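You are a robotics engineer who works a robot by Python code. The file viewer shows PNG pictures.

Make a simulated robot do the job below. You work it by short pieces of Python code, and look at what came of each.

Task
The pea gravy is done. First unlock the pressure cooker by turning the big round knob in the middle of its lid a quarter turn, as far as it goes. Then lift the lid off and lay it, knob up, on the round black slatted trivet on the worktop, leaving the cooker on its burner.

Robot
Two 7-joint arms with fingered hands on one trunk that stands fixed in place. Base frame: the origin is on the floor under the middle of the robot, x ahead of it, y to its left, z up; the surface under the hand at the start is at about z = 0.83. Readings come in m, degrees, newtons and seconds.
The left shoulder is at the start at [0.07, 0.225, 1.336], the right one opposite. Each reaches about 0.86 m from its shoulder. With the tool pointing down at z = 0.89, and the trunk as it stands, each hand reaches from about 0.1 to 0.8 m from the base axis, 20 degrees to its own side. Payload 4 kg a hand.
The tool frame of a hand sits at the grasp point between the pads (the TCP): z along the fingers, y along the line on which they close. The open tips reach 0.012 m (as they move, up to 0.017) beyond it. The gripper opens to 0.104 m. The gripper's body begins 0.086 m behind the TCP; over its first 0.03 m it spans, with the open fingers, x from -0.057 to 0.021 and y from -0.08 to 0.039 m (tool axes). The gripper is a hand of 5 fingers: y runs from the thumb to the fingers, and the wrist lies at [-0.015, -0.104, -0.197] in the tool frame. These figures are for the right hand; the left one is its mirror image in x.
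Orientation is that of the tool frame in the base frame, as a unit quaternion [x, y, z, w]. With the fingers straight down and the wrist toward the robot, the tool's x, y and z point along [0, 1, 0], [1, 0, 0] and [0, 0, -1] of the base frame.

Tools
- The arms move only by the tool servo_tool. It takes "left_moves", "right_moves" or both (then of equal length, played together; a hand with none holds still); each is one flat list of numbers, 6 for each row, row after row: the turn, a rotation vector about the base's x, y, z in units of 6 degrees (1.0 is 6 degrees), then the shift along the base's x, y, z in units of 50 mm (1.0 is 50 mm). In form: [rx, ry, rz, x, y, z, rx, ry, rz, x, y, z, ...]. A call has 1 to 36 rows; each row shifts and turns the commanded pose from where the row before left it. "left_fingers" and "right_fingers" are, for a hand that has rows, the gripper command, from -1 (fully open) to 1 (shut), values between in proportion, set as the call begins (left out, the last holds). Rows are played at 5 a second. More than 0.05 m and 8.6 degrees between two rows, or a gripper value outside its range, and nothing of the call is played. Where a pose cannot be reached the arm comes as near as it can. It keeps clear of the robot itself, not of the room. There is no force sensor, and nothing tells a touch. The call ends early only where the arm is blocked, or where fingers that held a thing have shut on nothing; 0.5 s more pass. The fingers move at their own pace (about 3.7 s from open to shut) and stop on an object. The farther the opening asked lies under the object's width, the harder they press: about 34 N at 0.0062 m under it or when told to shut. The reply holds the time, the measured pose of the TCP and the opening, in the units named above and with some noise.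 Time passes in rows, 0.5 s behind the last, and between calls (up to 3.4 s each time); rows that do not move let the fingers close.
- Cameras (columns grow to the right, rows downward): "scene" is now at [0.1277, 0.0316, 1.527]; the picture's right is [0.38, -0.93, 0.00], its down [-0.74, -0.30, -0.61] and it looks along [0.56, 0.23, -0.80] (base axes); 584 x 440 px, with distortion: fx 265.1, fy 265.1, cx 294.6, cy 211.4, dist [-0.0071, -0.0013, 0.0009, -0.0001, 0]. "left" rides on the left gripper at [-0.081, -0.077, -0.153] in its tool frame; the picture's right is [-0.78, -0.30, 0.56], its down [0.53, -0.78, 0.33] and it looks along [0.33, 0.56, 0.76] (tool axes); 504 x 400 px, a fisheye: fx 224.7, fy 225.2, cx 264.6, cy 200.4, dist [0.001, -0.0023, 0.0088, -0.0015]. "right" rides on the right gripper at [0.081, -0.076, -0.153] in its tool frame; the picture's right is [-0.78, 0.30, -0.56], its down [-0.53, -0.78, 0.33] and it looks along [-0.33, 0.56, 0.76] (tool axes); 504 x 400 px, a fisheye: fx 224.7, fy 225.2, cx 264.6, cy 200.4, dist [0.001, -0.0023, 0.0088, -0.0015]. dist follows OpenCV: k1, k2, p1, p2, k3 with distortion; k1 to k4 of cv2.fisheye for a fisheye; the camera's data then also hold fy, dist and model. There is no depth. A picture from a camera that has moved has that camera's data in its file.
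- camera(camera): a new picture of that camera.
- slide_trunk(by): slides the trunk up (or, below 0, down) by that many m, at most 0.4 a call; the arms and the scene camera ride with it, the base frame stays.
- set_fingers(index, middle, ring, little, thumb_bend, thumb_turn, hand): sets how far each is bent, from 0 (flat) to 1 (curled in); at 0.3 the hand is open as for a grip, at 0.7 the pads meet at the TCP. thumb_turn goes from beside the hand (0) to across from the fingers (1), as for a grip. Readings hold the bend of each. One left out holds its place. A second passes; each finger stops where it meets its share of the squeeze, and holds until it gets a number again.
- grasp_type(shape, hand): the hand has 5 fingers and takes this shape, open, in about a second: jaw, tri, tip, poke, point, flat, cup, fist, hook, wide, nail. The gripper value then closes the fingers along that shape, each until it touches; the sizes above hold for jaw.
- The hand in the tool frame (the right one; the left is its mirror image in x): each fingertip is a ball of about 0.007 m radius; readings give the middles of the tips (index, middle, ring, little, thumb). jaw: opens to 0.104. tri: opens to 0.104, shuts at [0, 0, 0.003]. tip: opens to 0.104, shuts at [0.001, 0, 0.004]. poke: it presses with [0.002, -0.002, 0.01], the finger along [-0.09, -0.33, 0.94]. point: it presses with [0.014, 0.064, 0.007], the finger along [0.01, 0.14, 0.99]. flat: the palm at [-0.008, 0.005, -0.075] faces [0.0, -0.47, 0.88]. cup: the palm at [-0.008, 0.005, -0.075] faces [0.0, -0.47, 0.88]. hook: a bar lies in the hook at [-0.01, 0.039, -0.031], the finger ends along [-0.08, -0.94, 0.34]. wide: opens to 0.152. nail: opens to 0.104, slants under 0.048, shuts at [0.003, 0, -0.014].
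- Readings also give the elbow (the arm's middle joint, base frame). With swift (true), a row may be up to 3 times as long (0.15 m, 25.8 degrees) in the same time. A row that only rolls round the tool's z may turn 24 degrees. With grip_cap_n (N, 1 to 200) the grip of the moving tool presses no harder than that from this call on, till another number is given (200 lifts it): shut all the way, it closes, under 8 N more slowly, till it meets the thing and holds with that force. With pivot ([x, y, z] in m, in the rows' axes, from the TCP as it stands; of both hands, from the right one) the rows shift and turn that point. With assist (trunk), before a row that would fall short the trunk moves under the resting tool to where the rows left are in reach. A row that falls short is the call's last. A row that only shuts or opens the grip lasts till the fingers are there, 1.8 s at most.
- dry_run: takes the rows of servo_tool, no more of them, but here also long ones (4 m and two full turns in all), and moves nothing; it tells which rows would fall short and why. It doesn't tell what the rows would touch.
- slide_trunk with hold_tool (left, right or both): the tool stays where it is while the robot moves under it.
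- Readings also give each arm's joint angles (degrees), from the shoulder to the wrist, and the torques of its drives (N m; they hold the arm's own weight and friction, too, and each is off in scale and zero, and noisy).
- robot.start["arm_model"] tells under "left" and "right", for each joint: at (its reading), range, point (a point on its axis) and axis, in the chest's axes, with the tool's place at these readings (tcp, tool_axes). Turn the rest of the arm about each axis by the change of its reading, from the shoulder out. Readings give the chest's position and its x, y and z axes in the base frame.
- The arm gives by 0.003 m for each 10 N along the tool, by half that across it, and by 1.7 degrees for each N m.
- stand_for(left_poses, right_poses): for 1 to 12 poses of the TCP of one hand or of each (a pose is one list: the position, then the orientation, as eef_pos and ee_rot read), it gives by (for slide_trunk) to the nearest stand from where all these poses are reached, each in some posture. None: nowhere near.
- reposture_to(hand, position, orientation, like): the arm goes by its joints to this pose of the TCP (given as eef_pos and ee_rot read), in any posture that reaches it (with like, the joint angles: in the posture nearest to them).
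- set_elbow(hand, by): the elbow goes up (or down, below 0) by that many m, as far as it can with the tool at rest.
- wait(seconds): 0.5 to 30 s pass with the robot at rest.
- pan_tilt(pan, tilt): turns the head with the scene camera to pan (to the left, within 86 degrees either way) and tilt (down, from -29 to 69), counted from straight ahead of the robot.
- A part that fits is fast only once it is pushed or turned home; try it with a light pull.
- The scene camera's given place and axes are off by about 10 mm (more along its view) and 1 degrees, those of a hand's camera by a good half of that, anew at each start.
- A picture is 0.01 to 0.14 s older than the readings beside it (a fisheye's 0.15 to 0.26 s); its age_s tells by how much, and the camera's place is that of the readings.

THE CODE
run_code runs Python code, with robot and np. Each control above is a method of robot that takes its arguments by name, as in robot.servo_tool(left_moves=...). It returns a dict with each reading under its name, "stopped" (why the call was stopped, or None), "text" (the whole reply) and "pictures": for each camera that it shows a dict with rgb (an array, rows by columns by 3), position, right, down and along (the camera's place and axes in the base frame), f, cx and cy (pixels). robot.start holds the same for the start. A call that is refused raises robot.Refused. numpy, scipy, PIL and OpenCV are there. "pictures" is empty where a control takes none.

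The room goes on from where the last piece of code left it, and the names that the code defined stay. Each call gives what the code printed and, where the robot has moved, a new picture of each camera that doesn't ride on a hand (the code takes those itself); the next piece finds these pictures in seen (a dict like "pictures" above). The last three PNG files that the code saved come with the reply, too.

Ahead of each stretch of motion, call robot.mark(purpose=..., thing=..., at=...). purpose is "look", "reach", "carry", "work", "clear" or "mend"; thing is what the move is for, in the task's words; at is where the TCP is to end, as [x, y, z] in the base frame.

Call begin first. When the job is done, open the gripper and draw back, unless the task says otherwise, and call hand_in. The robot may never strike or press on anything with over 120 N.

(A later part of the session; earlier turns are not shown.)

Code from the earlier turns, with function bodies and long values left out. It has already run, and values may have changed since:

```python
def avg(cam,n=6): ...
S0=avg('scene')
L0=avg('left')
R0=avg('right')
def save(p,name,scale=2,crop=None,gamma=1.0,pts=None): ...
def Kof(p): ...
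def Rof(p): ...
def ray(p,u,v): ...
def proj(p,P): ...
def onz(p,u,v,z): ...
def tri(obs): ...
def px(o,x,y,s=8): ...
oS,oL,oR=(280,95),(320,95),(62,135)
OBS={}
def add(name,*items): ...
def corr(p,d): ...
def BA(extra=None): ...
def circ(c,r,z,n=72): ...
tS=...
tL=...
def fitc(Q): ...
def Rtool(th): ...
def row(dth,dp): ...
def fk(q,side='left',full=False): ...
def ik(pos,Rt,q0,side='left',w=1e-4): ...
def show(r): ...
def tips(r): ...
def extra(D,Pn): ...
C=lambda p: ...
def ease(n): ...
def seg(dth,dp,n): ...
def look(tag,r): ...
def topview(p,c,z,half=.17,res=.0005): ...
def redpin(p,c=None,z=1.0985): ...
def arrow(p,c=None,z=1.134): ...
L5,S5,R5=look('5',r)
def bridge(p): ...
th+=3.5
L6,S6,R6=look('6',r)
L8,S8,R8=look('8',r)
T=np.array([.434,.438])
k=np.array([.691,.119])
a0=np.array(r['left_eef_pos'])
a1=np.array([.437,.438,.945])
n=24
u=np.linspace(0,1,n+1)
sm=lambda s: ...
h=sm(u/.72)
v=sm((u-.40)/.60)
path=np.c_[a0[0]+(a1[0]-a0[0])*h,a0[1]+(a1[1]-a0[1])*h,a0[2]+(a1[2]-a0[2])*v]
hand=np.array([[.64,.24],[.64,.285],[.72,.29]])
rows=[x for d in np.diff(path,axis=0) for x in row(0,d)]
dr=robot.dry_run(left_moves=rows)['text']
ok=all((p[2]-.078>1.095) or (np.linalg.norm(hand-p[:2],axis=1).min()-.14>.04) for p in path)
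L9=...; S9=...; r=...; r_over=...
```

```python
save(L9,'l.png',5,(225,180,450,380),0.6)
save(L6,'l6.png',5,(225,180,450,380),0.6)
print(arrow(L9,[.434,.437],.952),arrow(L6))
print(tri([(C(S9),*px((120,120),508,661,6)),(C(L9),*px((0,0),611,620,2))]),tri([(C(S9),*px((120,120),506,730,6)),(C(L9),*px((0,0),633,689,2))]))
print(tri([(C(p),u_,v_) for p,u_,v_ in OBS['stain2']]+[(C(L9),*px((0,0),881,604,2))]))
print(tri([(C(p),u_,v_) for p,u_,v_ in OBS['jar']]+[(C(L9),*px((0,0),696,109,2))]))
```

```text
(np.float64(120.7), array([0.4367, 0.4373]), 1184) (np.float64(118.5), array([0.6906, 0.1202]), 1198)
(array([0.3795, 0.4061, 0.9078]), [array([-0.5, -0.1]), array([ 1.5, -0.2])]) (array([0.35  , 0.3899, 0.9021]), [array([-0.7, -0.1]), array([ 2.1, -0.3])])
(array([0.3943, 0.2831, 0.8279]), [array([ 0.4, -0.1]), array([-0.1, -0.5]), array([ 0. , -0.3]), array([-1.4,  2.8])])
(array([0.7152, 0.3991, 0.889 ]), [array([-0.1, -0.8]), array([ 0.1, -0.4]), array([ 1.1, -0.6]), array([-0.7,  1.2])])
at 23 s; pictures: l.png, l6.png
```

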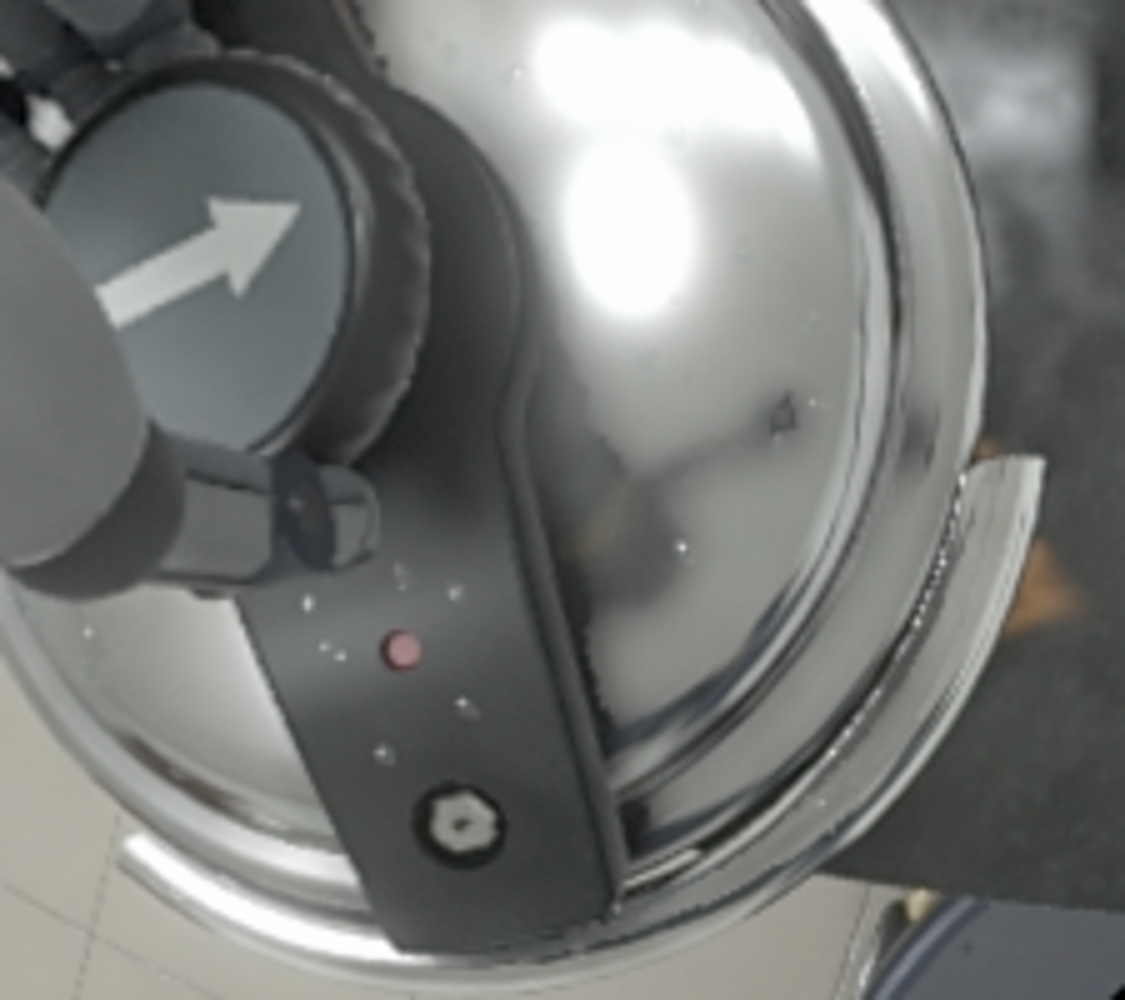

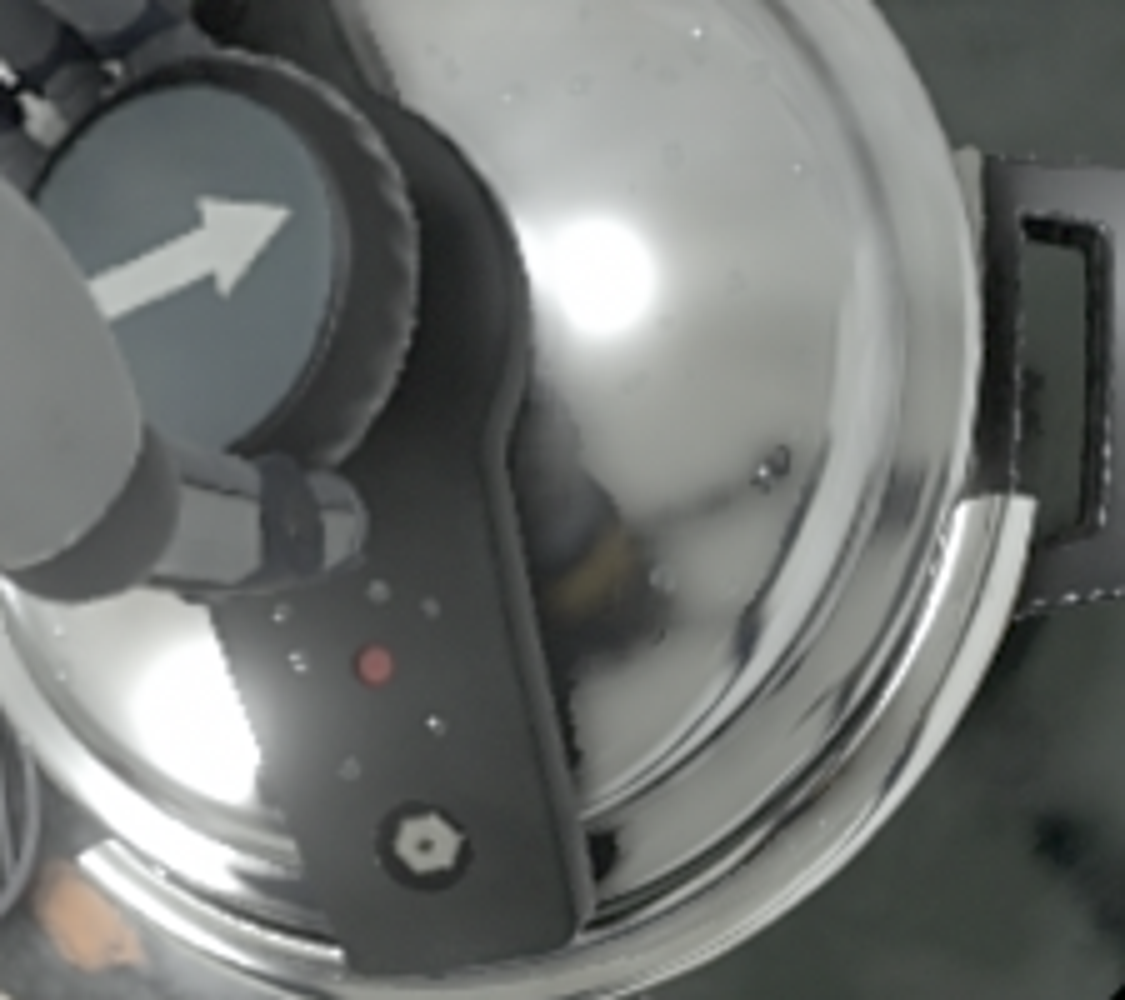

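```python
def Jz(r):
    p,R,pts,ax=fk(r['left_joint angles'],full=True);return np.cross(ax,p-pts)[:,2]
print(Jz(r_over))
robot.mark(purpose='carry',thing='pressure cooker lid',at=[.437,.439,.905])
r=robot.servo_tool(left_moves=[x for e in (.1,.2,.25,.2,.12,.08,.05) for x in row(0,np.array([.001,.004,-.034])*e)]);show(r);r_d1=r
def look2():
    L=avg('left',3);L['cam']='L';S=avg('scene',3);S['cam']='S'
    save(L,'l.png',5,(225,180,450,380),0.6);save(C(S),'s.png',6,(120,120,300,280),0.6,[circ(T,.09,.842)]);return L,S
L10,S10=look2()
```

```text
[ 0.3655  0.0205  0.3259  0.0421 -0.0831 -0.011   0.0091]
t 24.2 stop None pos [0.4381, 0.4401, 0.9116] yaw 35.3 z [-0.0018 -0.0036 -1.    ] w 0.0624
 q [79.4, 77.0, -123.0, 112.0, 21.2, -54.0, 108.2] tau [11.56, 2.63, 9.1, 0.89, -1.56, -0.3, 0.32]
 bend [0.47, 0.47, 0.51, 0.52, 0.47, 0.99] [[-0.0056, 0.0375, 0.0039], [0.0109, 0.0364, 0.0038], [0.027, 0.0315, 0.0008], [0.0422, 0.0334, -0.0113], [-0.0006, -0.0451, 0.0032]] chest [0.0007, 0.0013, 1.3361]
at 24 s; pictures: scene, l.png, s.png
```

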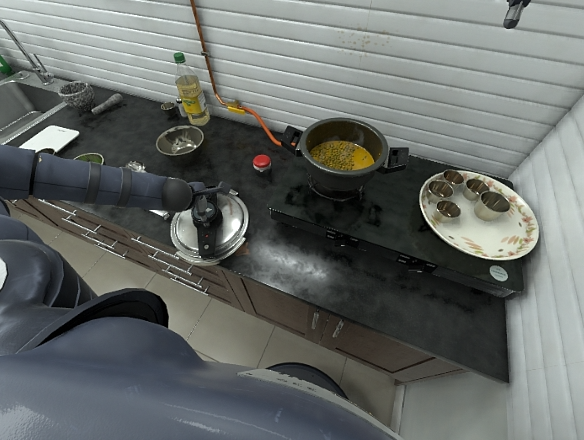

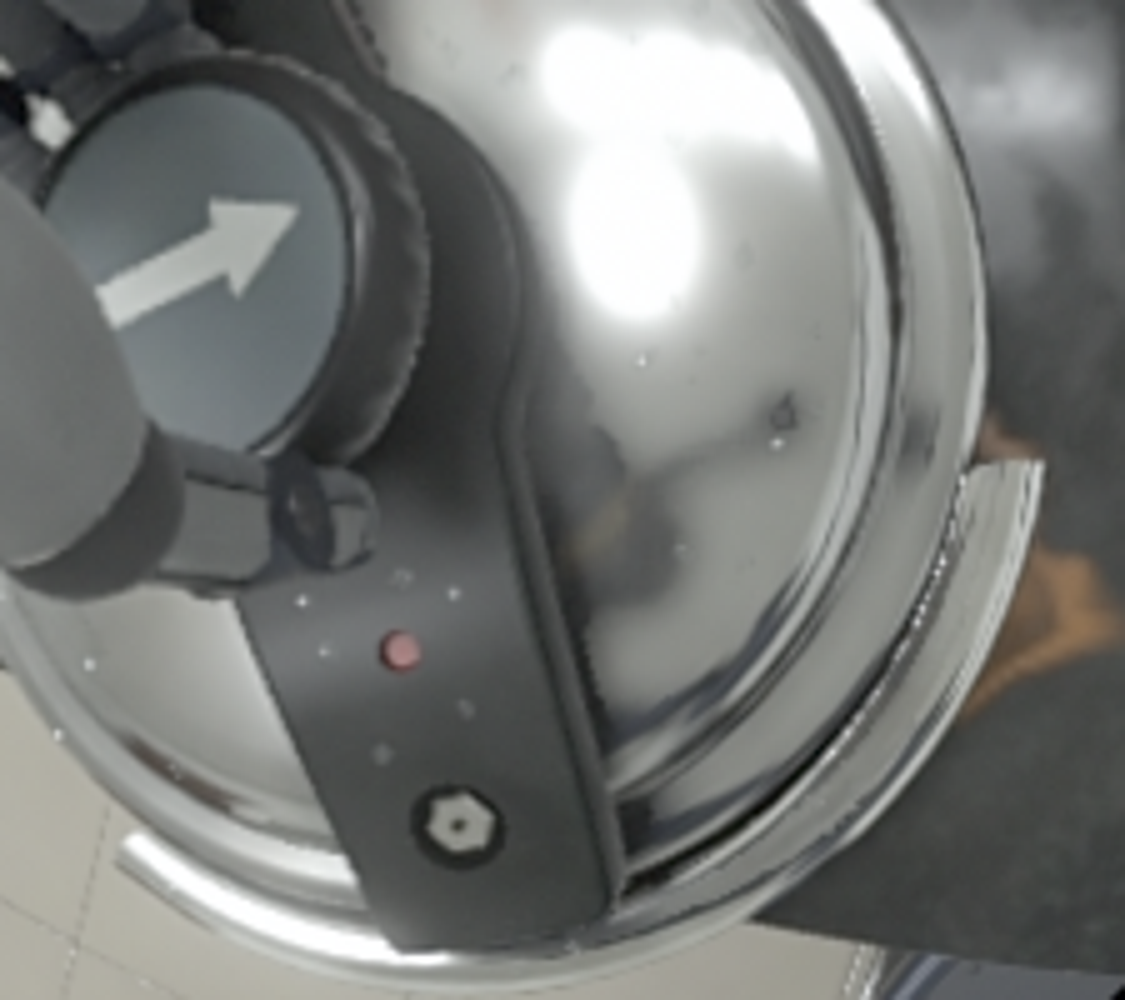

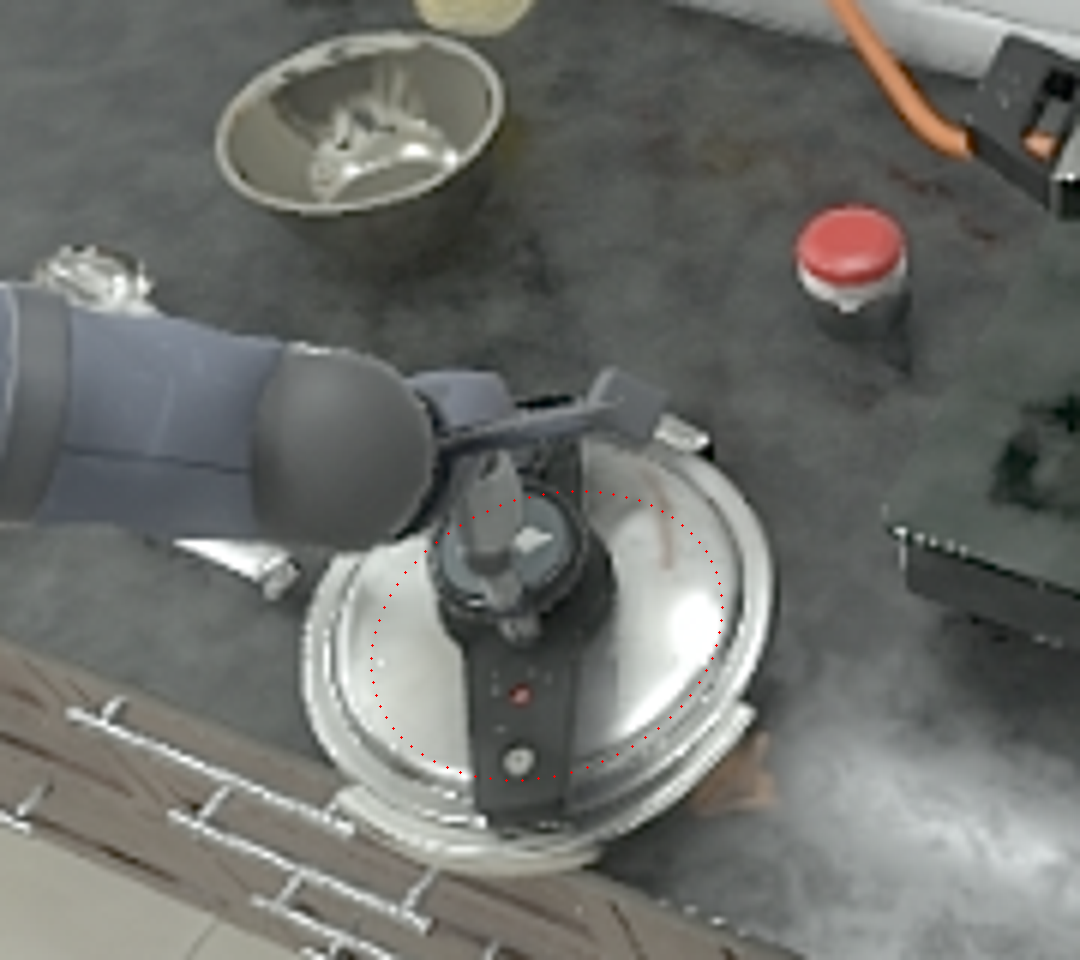

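```python
def relief(r): 
    a=np.array(r['left_joint torques']);b=np.array(r_d1['left_joint torques']);return (b[0]+b[2]-a[0]-a[2])/.69
robot.mark(purpose='carry',thing='pressure cooker lid',at=[.438,.44,.90])
r=robot.servo_tool(left_moves=row(0,[0,0,-.003])*3);show(r);print('relief',relief(r))
L11,S11=look2()
```

```text
t 25.1 stop None pos [0.4377, 0.4397, 0.9042] yaw 35.3 z [-0.0055 -0.0062 -1.    ] w 0.0625
 q [78.3, 76.1, -123.0, 110.8, 20.7, -53.2, 109.2] tau [10.89, 2.96, 7.83, 1.14, -1.12, -0.22, 0.16]
 bend [0.47, 0.47, 0.51, 0.52, 0.47, 0.99] [[-0.0056, 0.0375, 0.0039], [0.0109, 0.0364, 0.0038], [0.027, 0.0315, 0.0008], [0.0422, 0.0334, -0.0113], [-0.0006, -0.0451, 0.0032]] chest [0.0005, 0.001, 1.3362]
relief 2.8115942028985503
at 25 s; pictures: scene, l.png, s.png
```

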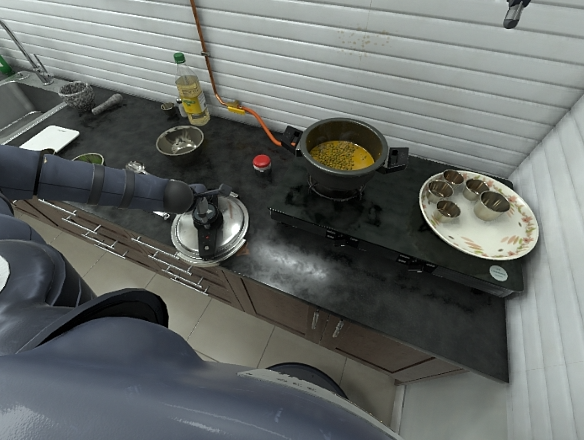

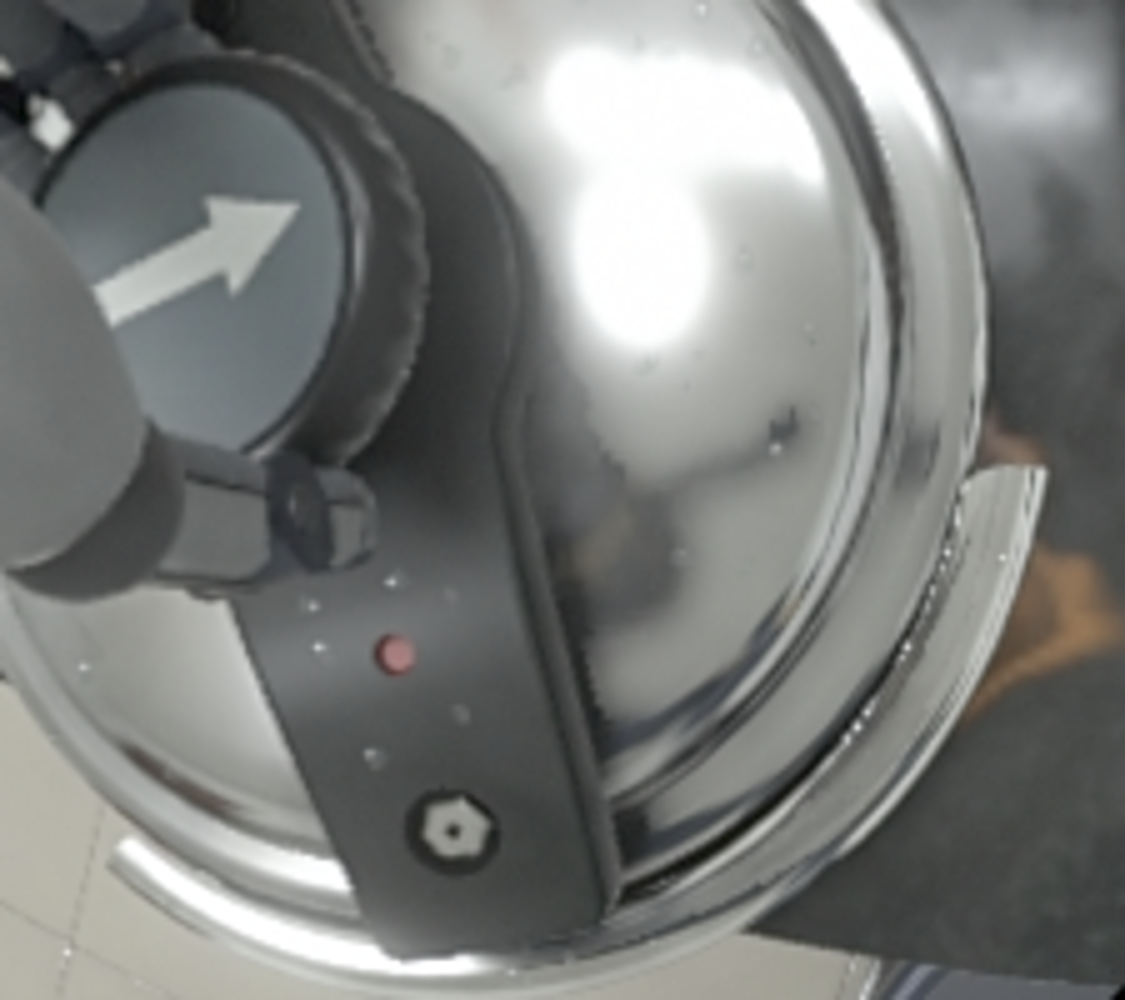

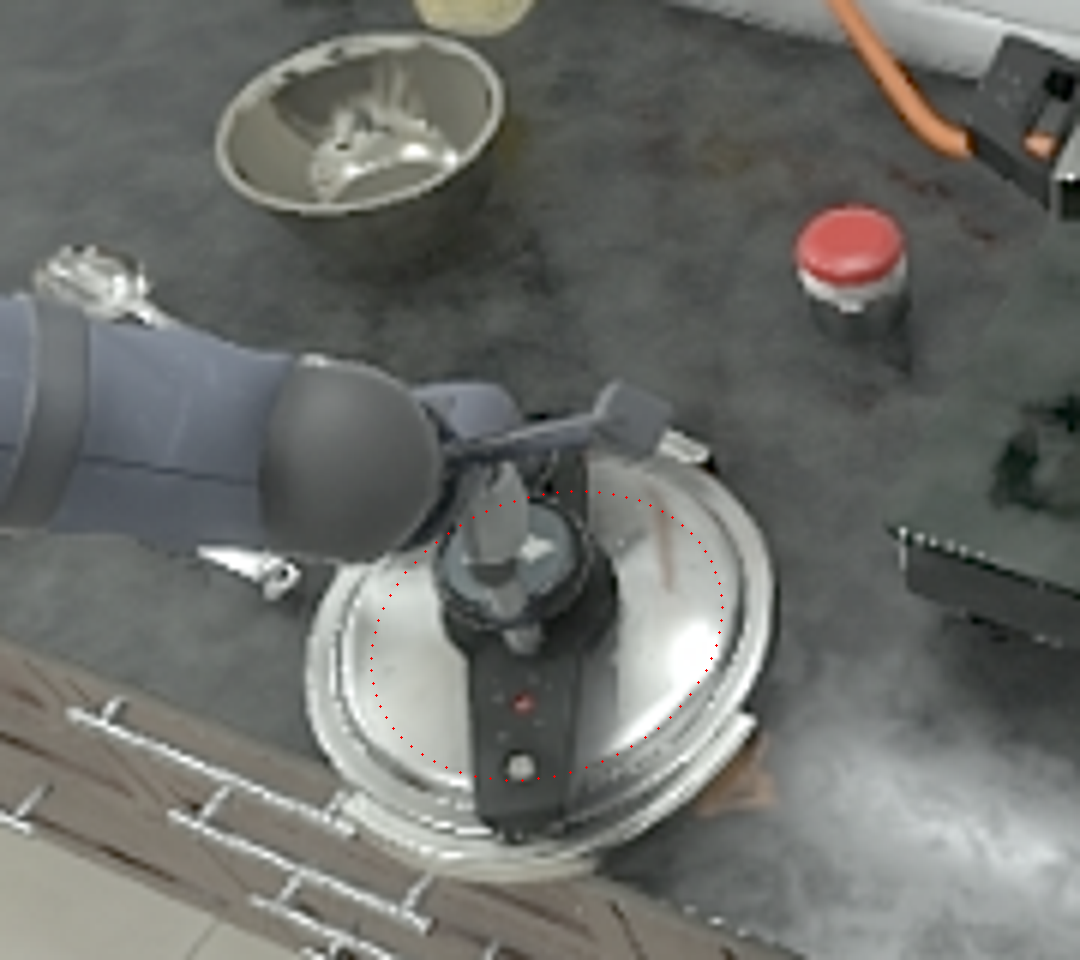

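```python
robot.mark(purpose='carry',thing='pressure cooker lid',at=[.438,.44,.899])
r=robot.servo_tool(left_moves=row(0,[0,0,-.003])+row(0,[0,0,-.0025]));show(r);print('relief',relief(r))
L12,S12=look2()
```

```text
t 25.9 stop None pos [0.436, 0.4398, 0.9013] yaw 35.6 z [-0.009  -0.0088 -0.9999] w 0.0624
 q [77.8, 75.6, -123.0, 110.2, 20.7, -53.0, 109.5] tau [8.19, 3.37, 5.85, 1.29, -0.64, -0.01, 0.13]
 bend [0.47, 0.47, 0.51, 0.52, 0.47, 0.99] [[-0.0056, 0.0375, 0.0039], [0.0109, 0.0364, 0.0038], [0.027, 0.0315, 0.0008], [0.0422, 0.0334, -0.0113], [-0.0017, -0.0441, 0.0034]] chest [0.0005, 0.0012, 1.3367]
relief 9.594202898550726
at 26 s; pictures: scene, l.png, s.png
```

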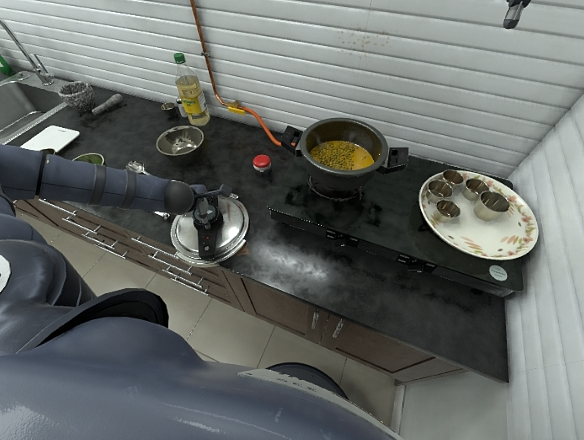

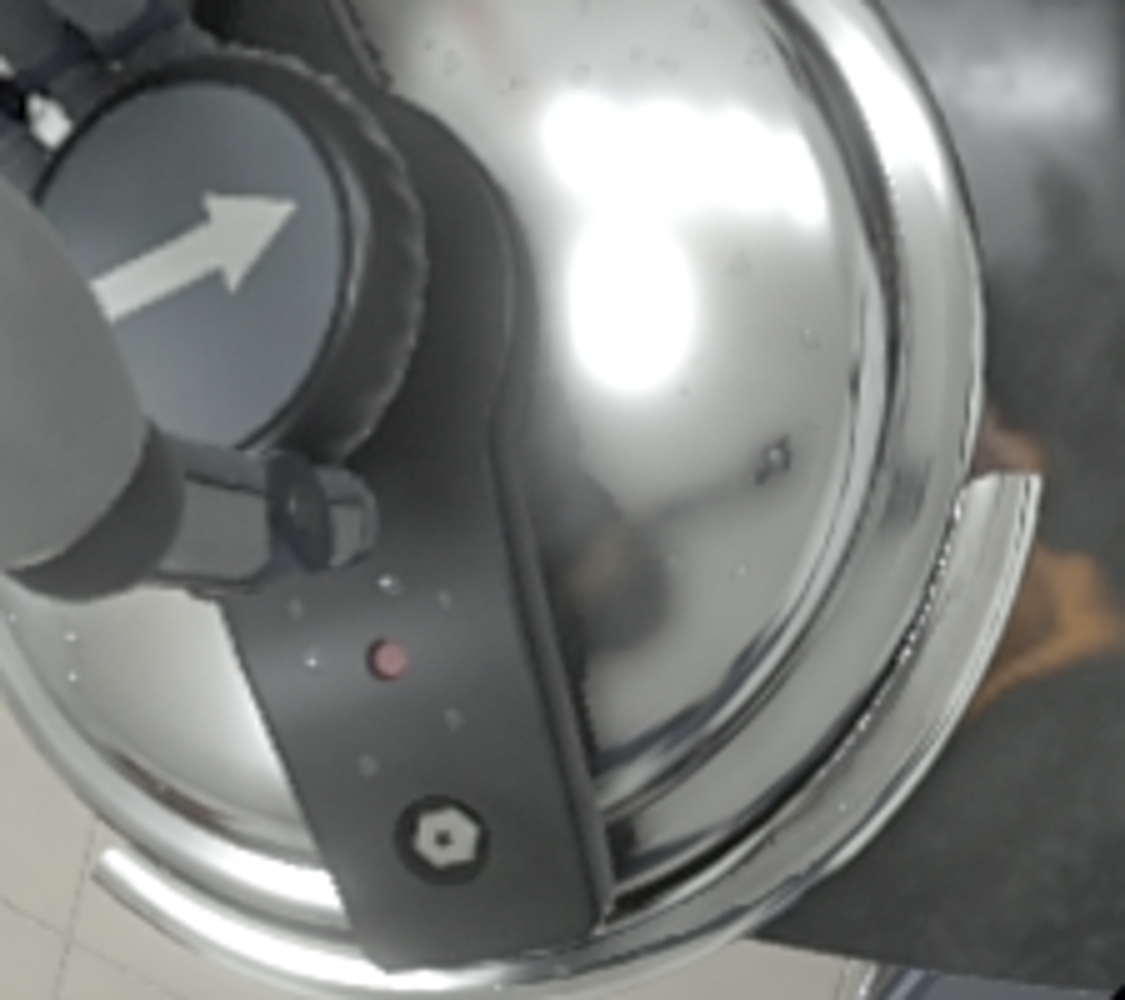

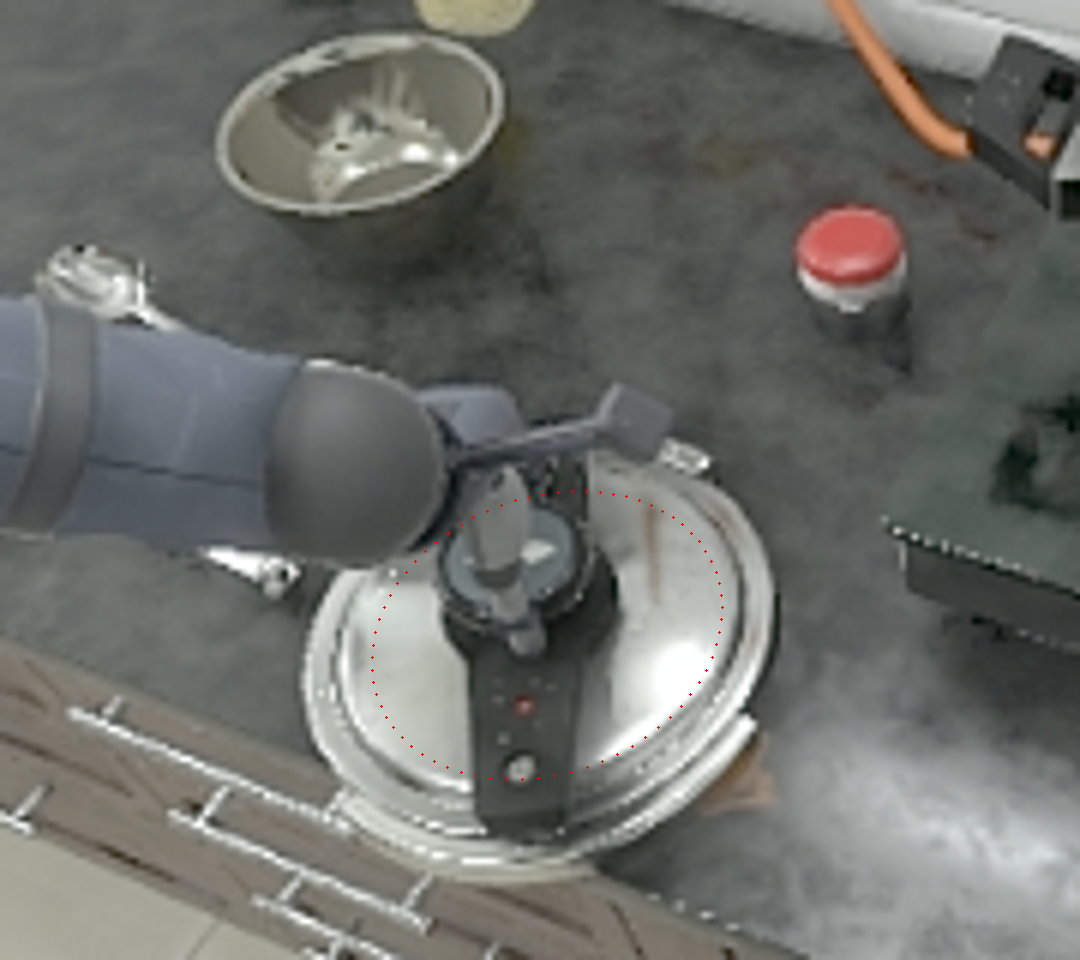

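```python
robot.mark(purpose='clear',thing='pressure cooker lid',at=[.43,.50,1.10])
back=Rtool(th).apply([0,-.002,0])
r=robot.servo_tool(left_moves=[0]*12+row(0,back/2)*2,left_fingers=-0.55);show(r)
if r['left_gripper_width']>.077:
    r=robot.servo_tool(left_moves=[x for s in (.003,.006,.009,.010) for x in row(0,[0,0,s])]);show(r)
    rows=seg(0,[-.005,.06,.17],9)
    dr=robot.dry_run(left_moves=rows)['text'];print(dr)
    if dr.startswith('every'): r=robot.servo_tool(left_moves=rows,left_fingers=-1);show(r)
L13=avg('left',3);L13['cam']='L';S13=avg('scene',3);S13['cam']='S';R13=avg('right',3);R13['cam']='R'
save(C(L13),'l.png',2,None,0.6,[circ(T,.09,.842)]);save(C(S13),'s.png',4,(130,90,430,280),0.6,[circ(T,.09,.842)]);save(C(R13),'r.png',5,(0,120,200,300),0.6,[circ(T,.09,.842)])
```

```text
t 28.1 stop None pos [0.4347, 0.44, 0.8972] yaw 35.5 z [ 0.0009  0.0018 -1.    ] w 0.0821
 q [76.9, 75.4, -122.9, 110.6, 18.8, -53.6, 111.2] tau [8.89, 2.45, 5.89, 0.78, -0.62, 0.14, 0.1]
 bend [0.39, 0.37, 0.39, 0.42, 0.39, 0.99] [[-0.0063, 0.0467, 0.0043], [0.012, 0.049, 0.0044], [0.0271, 0.0476, 0.0001], [0.0415, 0.0462, -0.0141], [0.0001, -0.0482, 0.0028]] chest [0.0002, 0.001, 1.3365]
t 30.2 stop None pos [0.4362, 0.4395, 0.9244] yaw 35.4 z [-0.0009 -0.0018 -1.    ] w 0.0805
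 q [79.7, 78.8, -121.2, 113.8, 22.6, -55.1, 105.7] tau [7.82, 2.65, 6.64, 0.99, -0.68, -0.04, 0.18]
 bend [0.39, 0.39, 0.39, 0.42, 0.39, 0.99] [[-0.0063, 0.0467, 0.0043], [0.0092, 0.0479, 0.0042], [0.0271, 0.0476, 0.0001], [0.0415, 0.0462, -0.0141], [0.0001, -0.0482, 0.0028]] chest [0.0005, 0.0012, 1.3365]
every row is in reach
left fingertips at the last pose, as now bent (base frame): [[0.472, 0.523, 1.09], [0.463, 0.536, 1.09], [0.453, 0.551, 1.094], [0.443, 0.561, 1.108], [0.391, 0.472, 1.091]]
t 32.5 stop None pos [0.4298, 0.5002, 1.0939] yaw 35.4 z [-0.0009 -0.0018 -1.    ] w 0.0992
 q [98.7, 97.9, -106.3, 120.5, 51.1, -66.6, 67.5] tau [4.95, -2.64, 7.83, 0.05, -0.83, 0.41, 0.19]
 bend [0.3, 0.3, 0.3, 0.32, 0.33, 0.97] [[-0.0063, 0.0586, 0.0026], [0.0106, 0.0593, 0.0046], [0.0284, 0.0583, 0.0], [0.0427, 0.0556, -0.0182], [0.0009, -0.0594, 0.0011]] chest [0.0004, 0.0012, 1.3366]
at 32 s; pictures: scene, l.png, s.png, r.png
```

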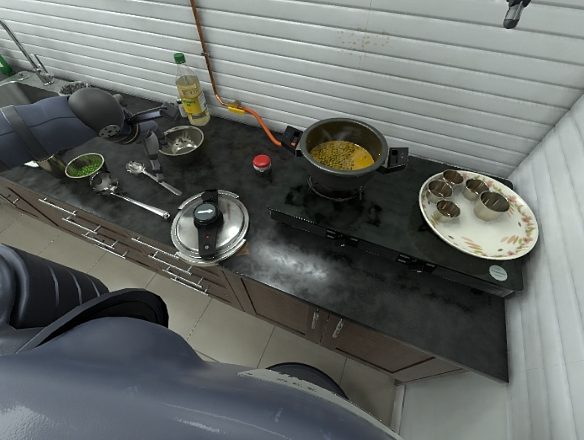

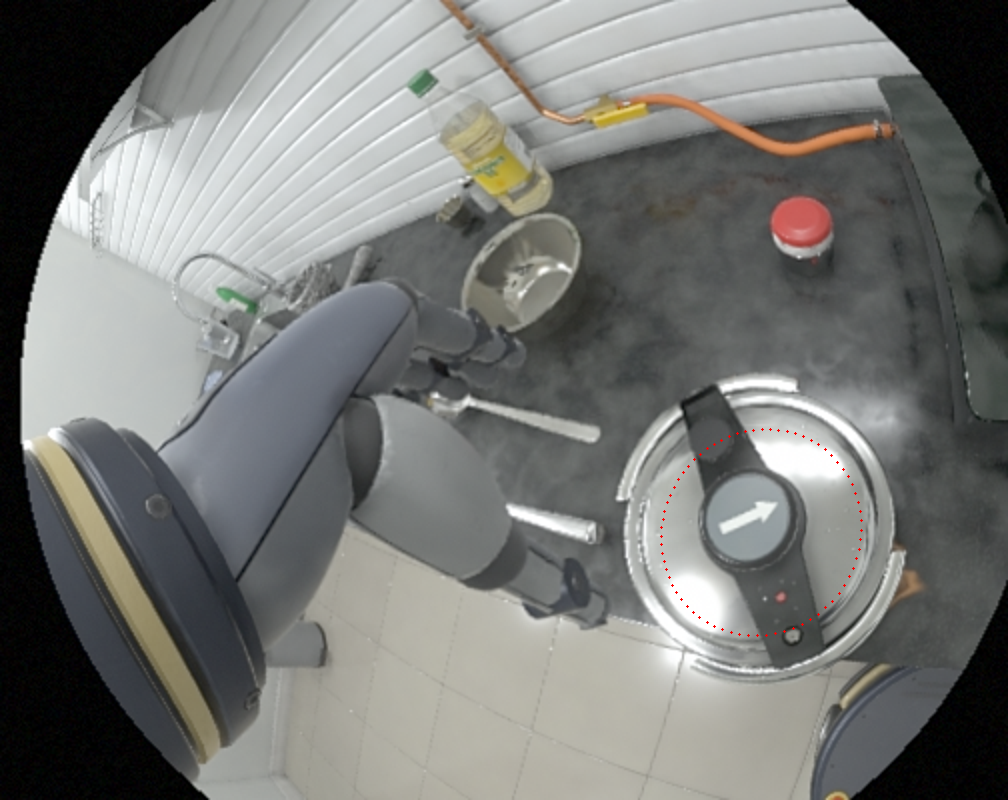

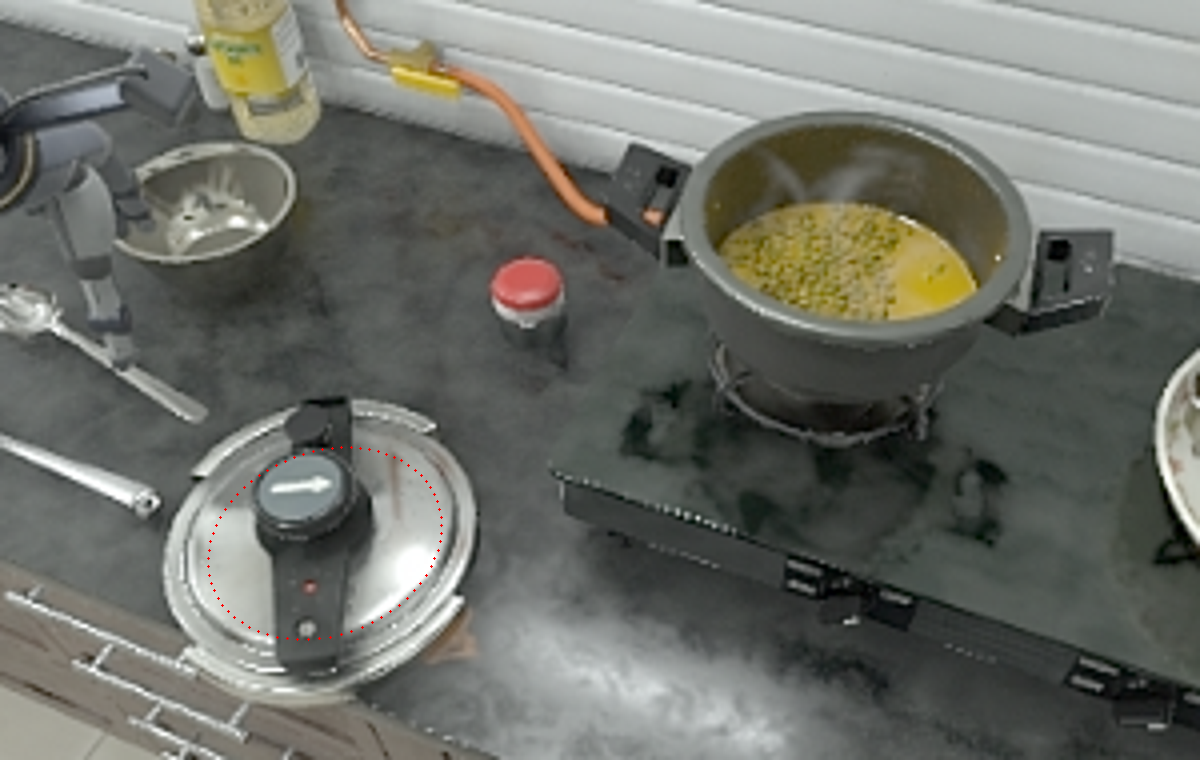

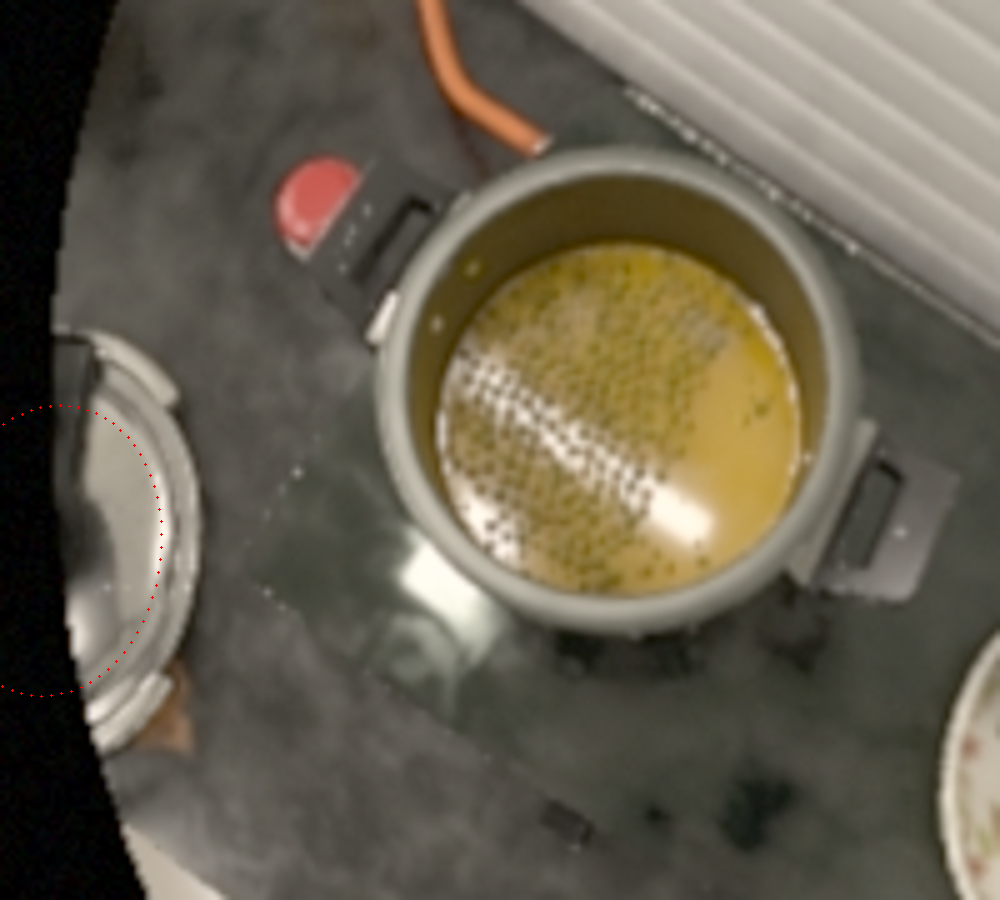

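Request:
hand_in()

```text
Handed in.
```

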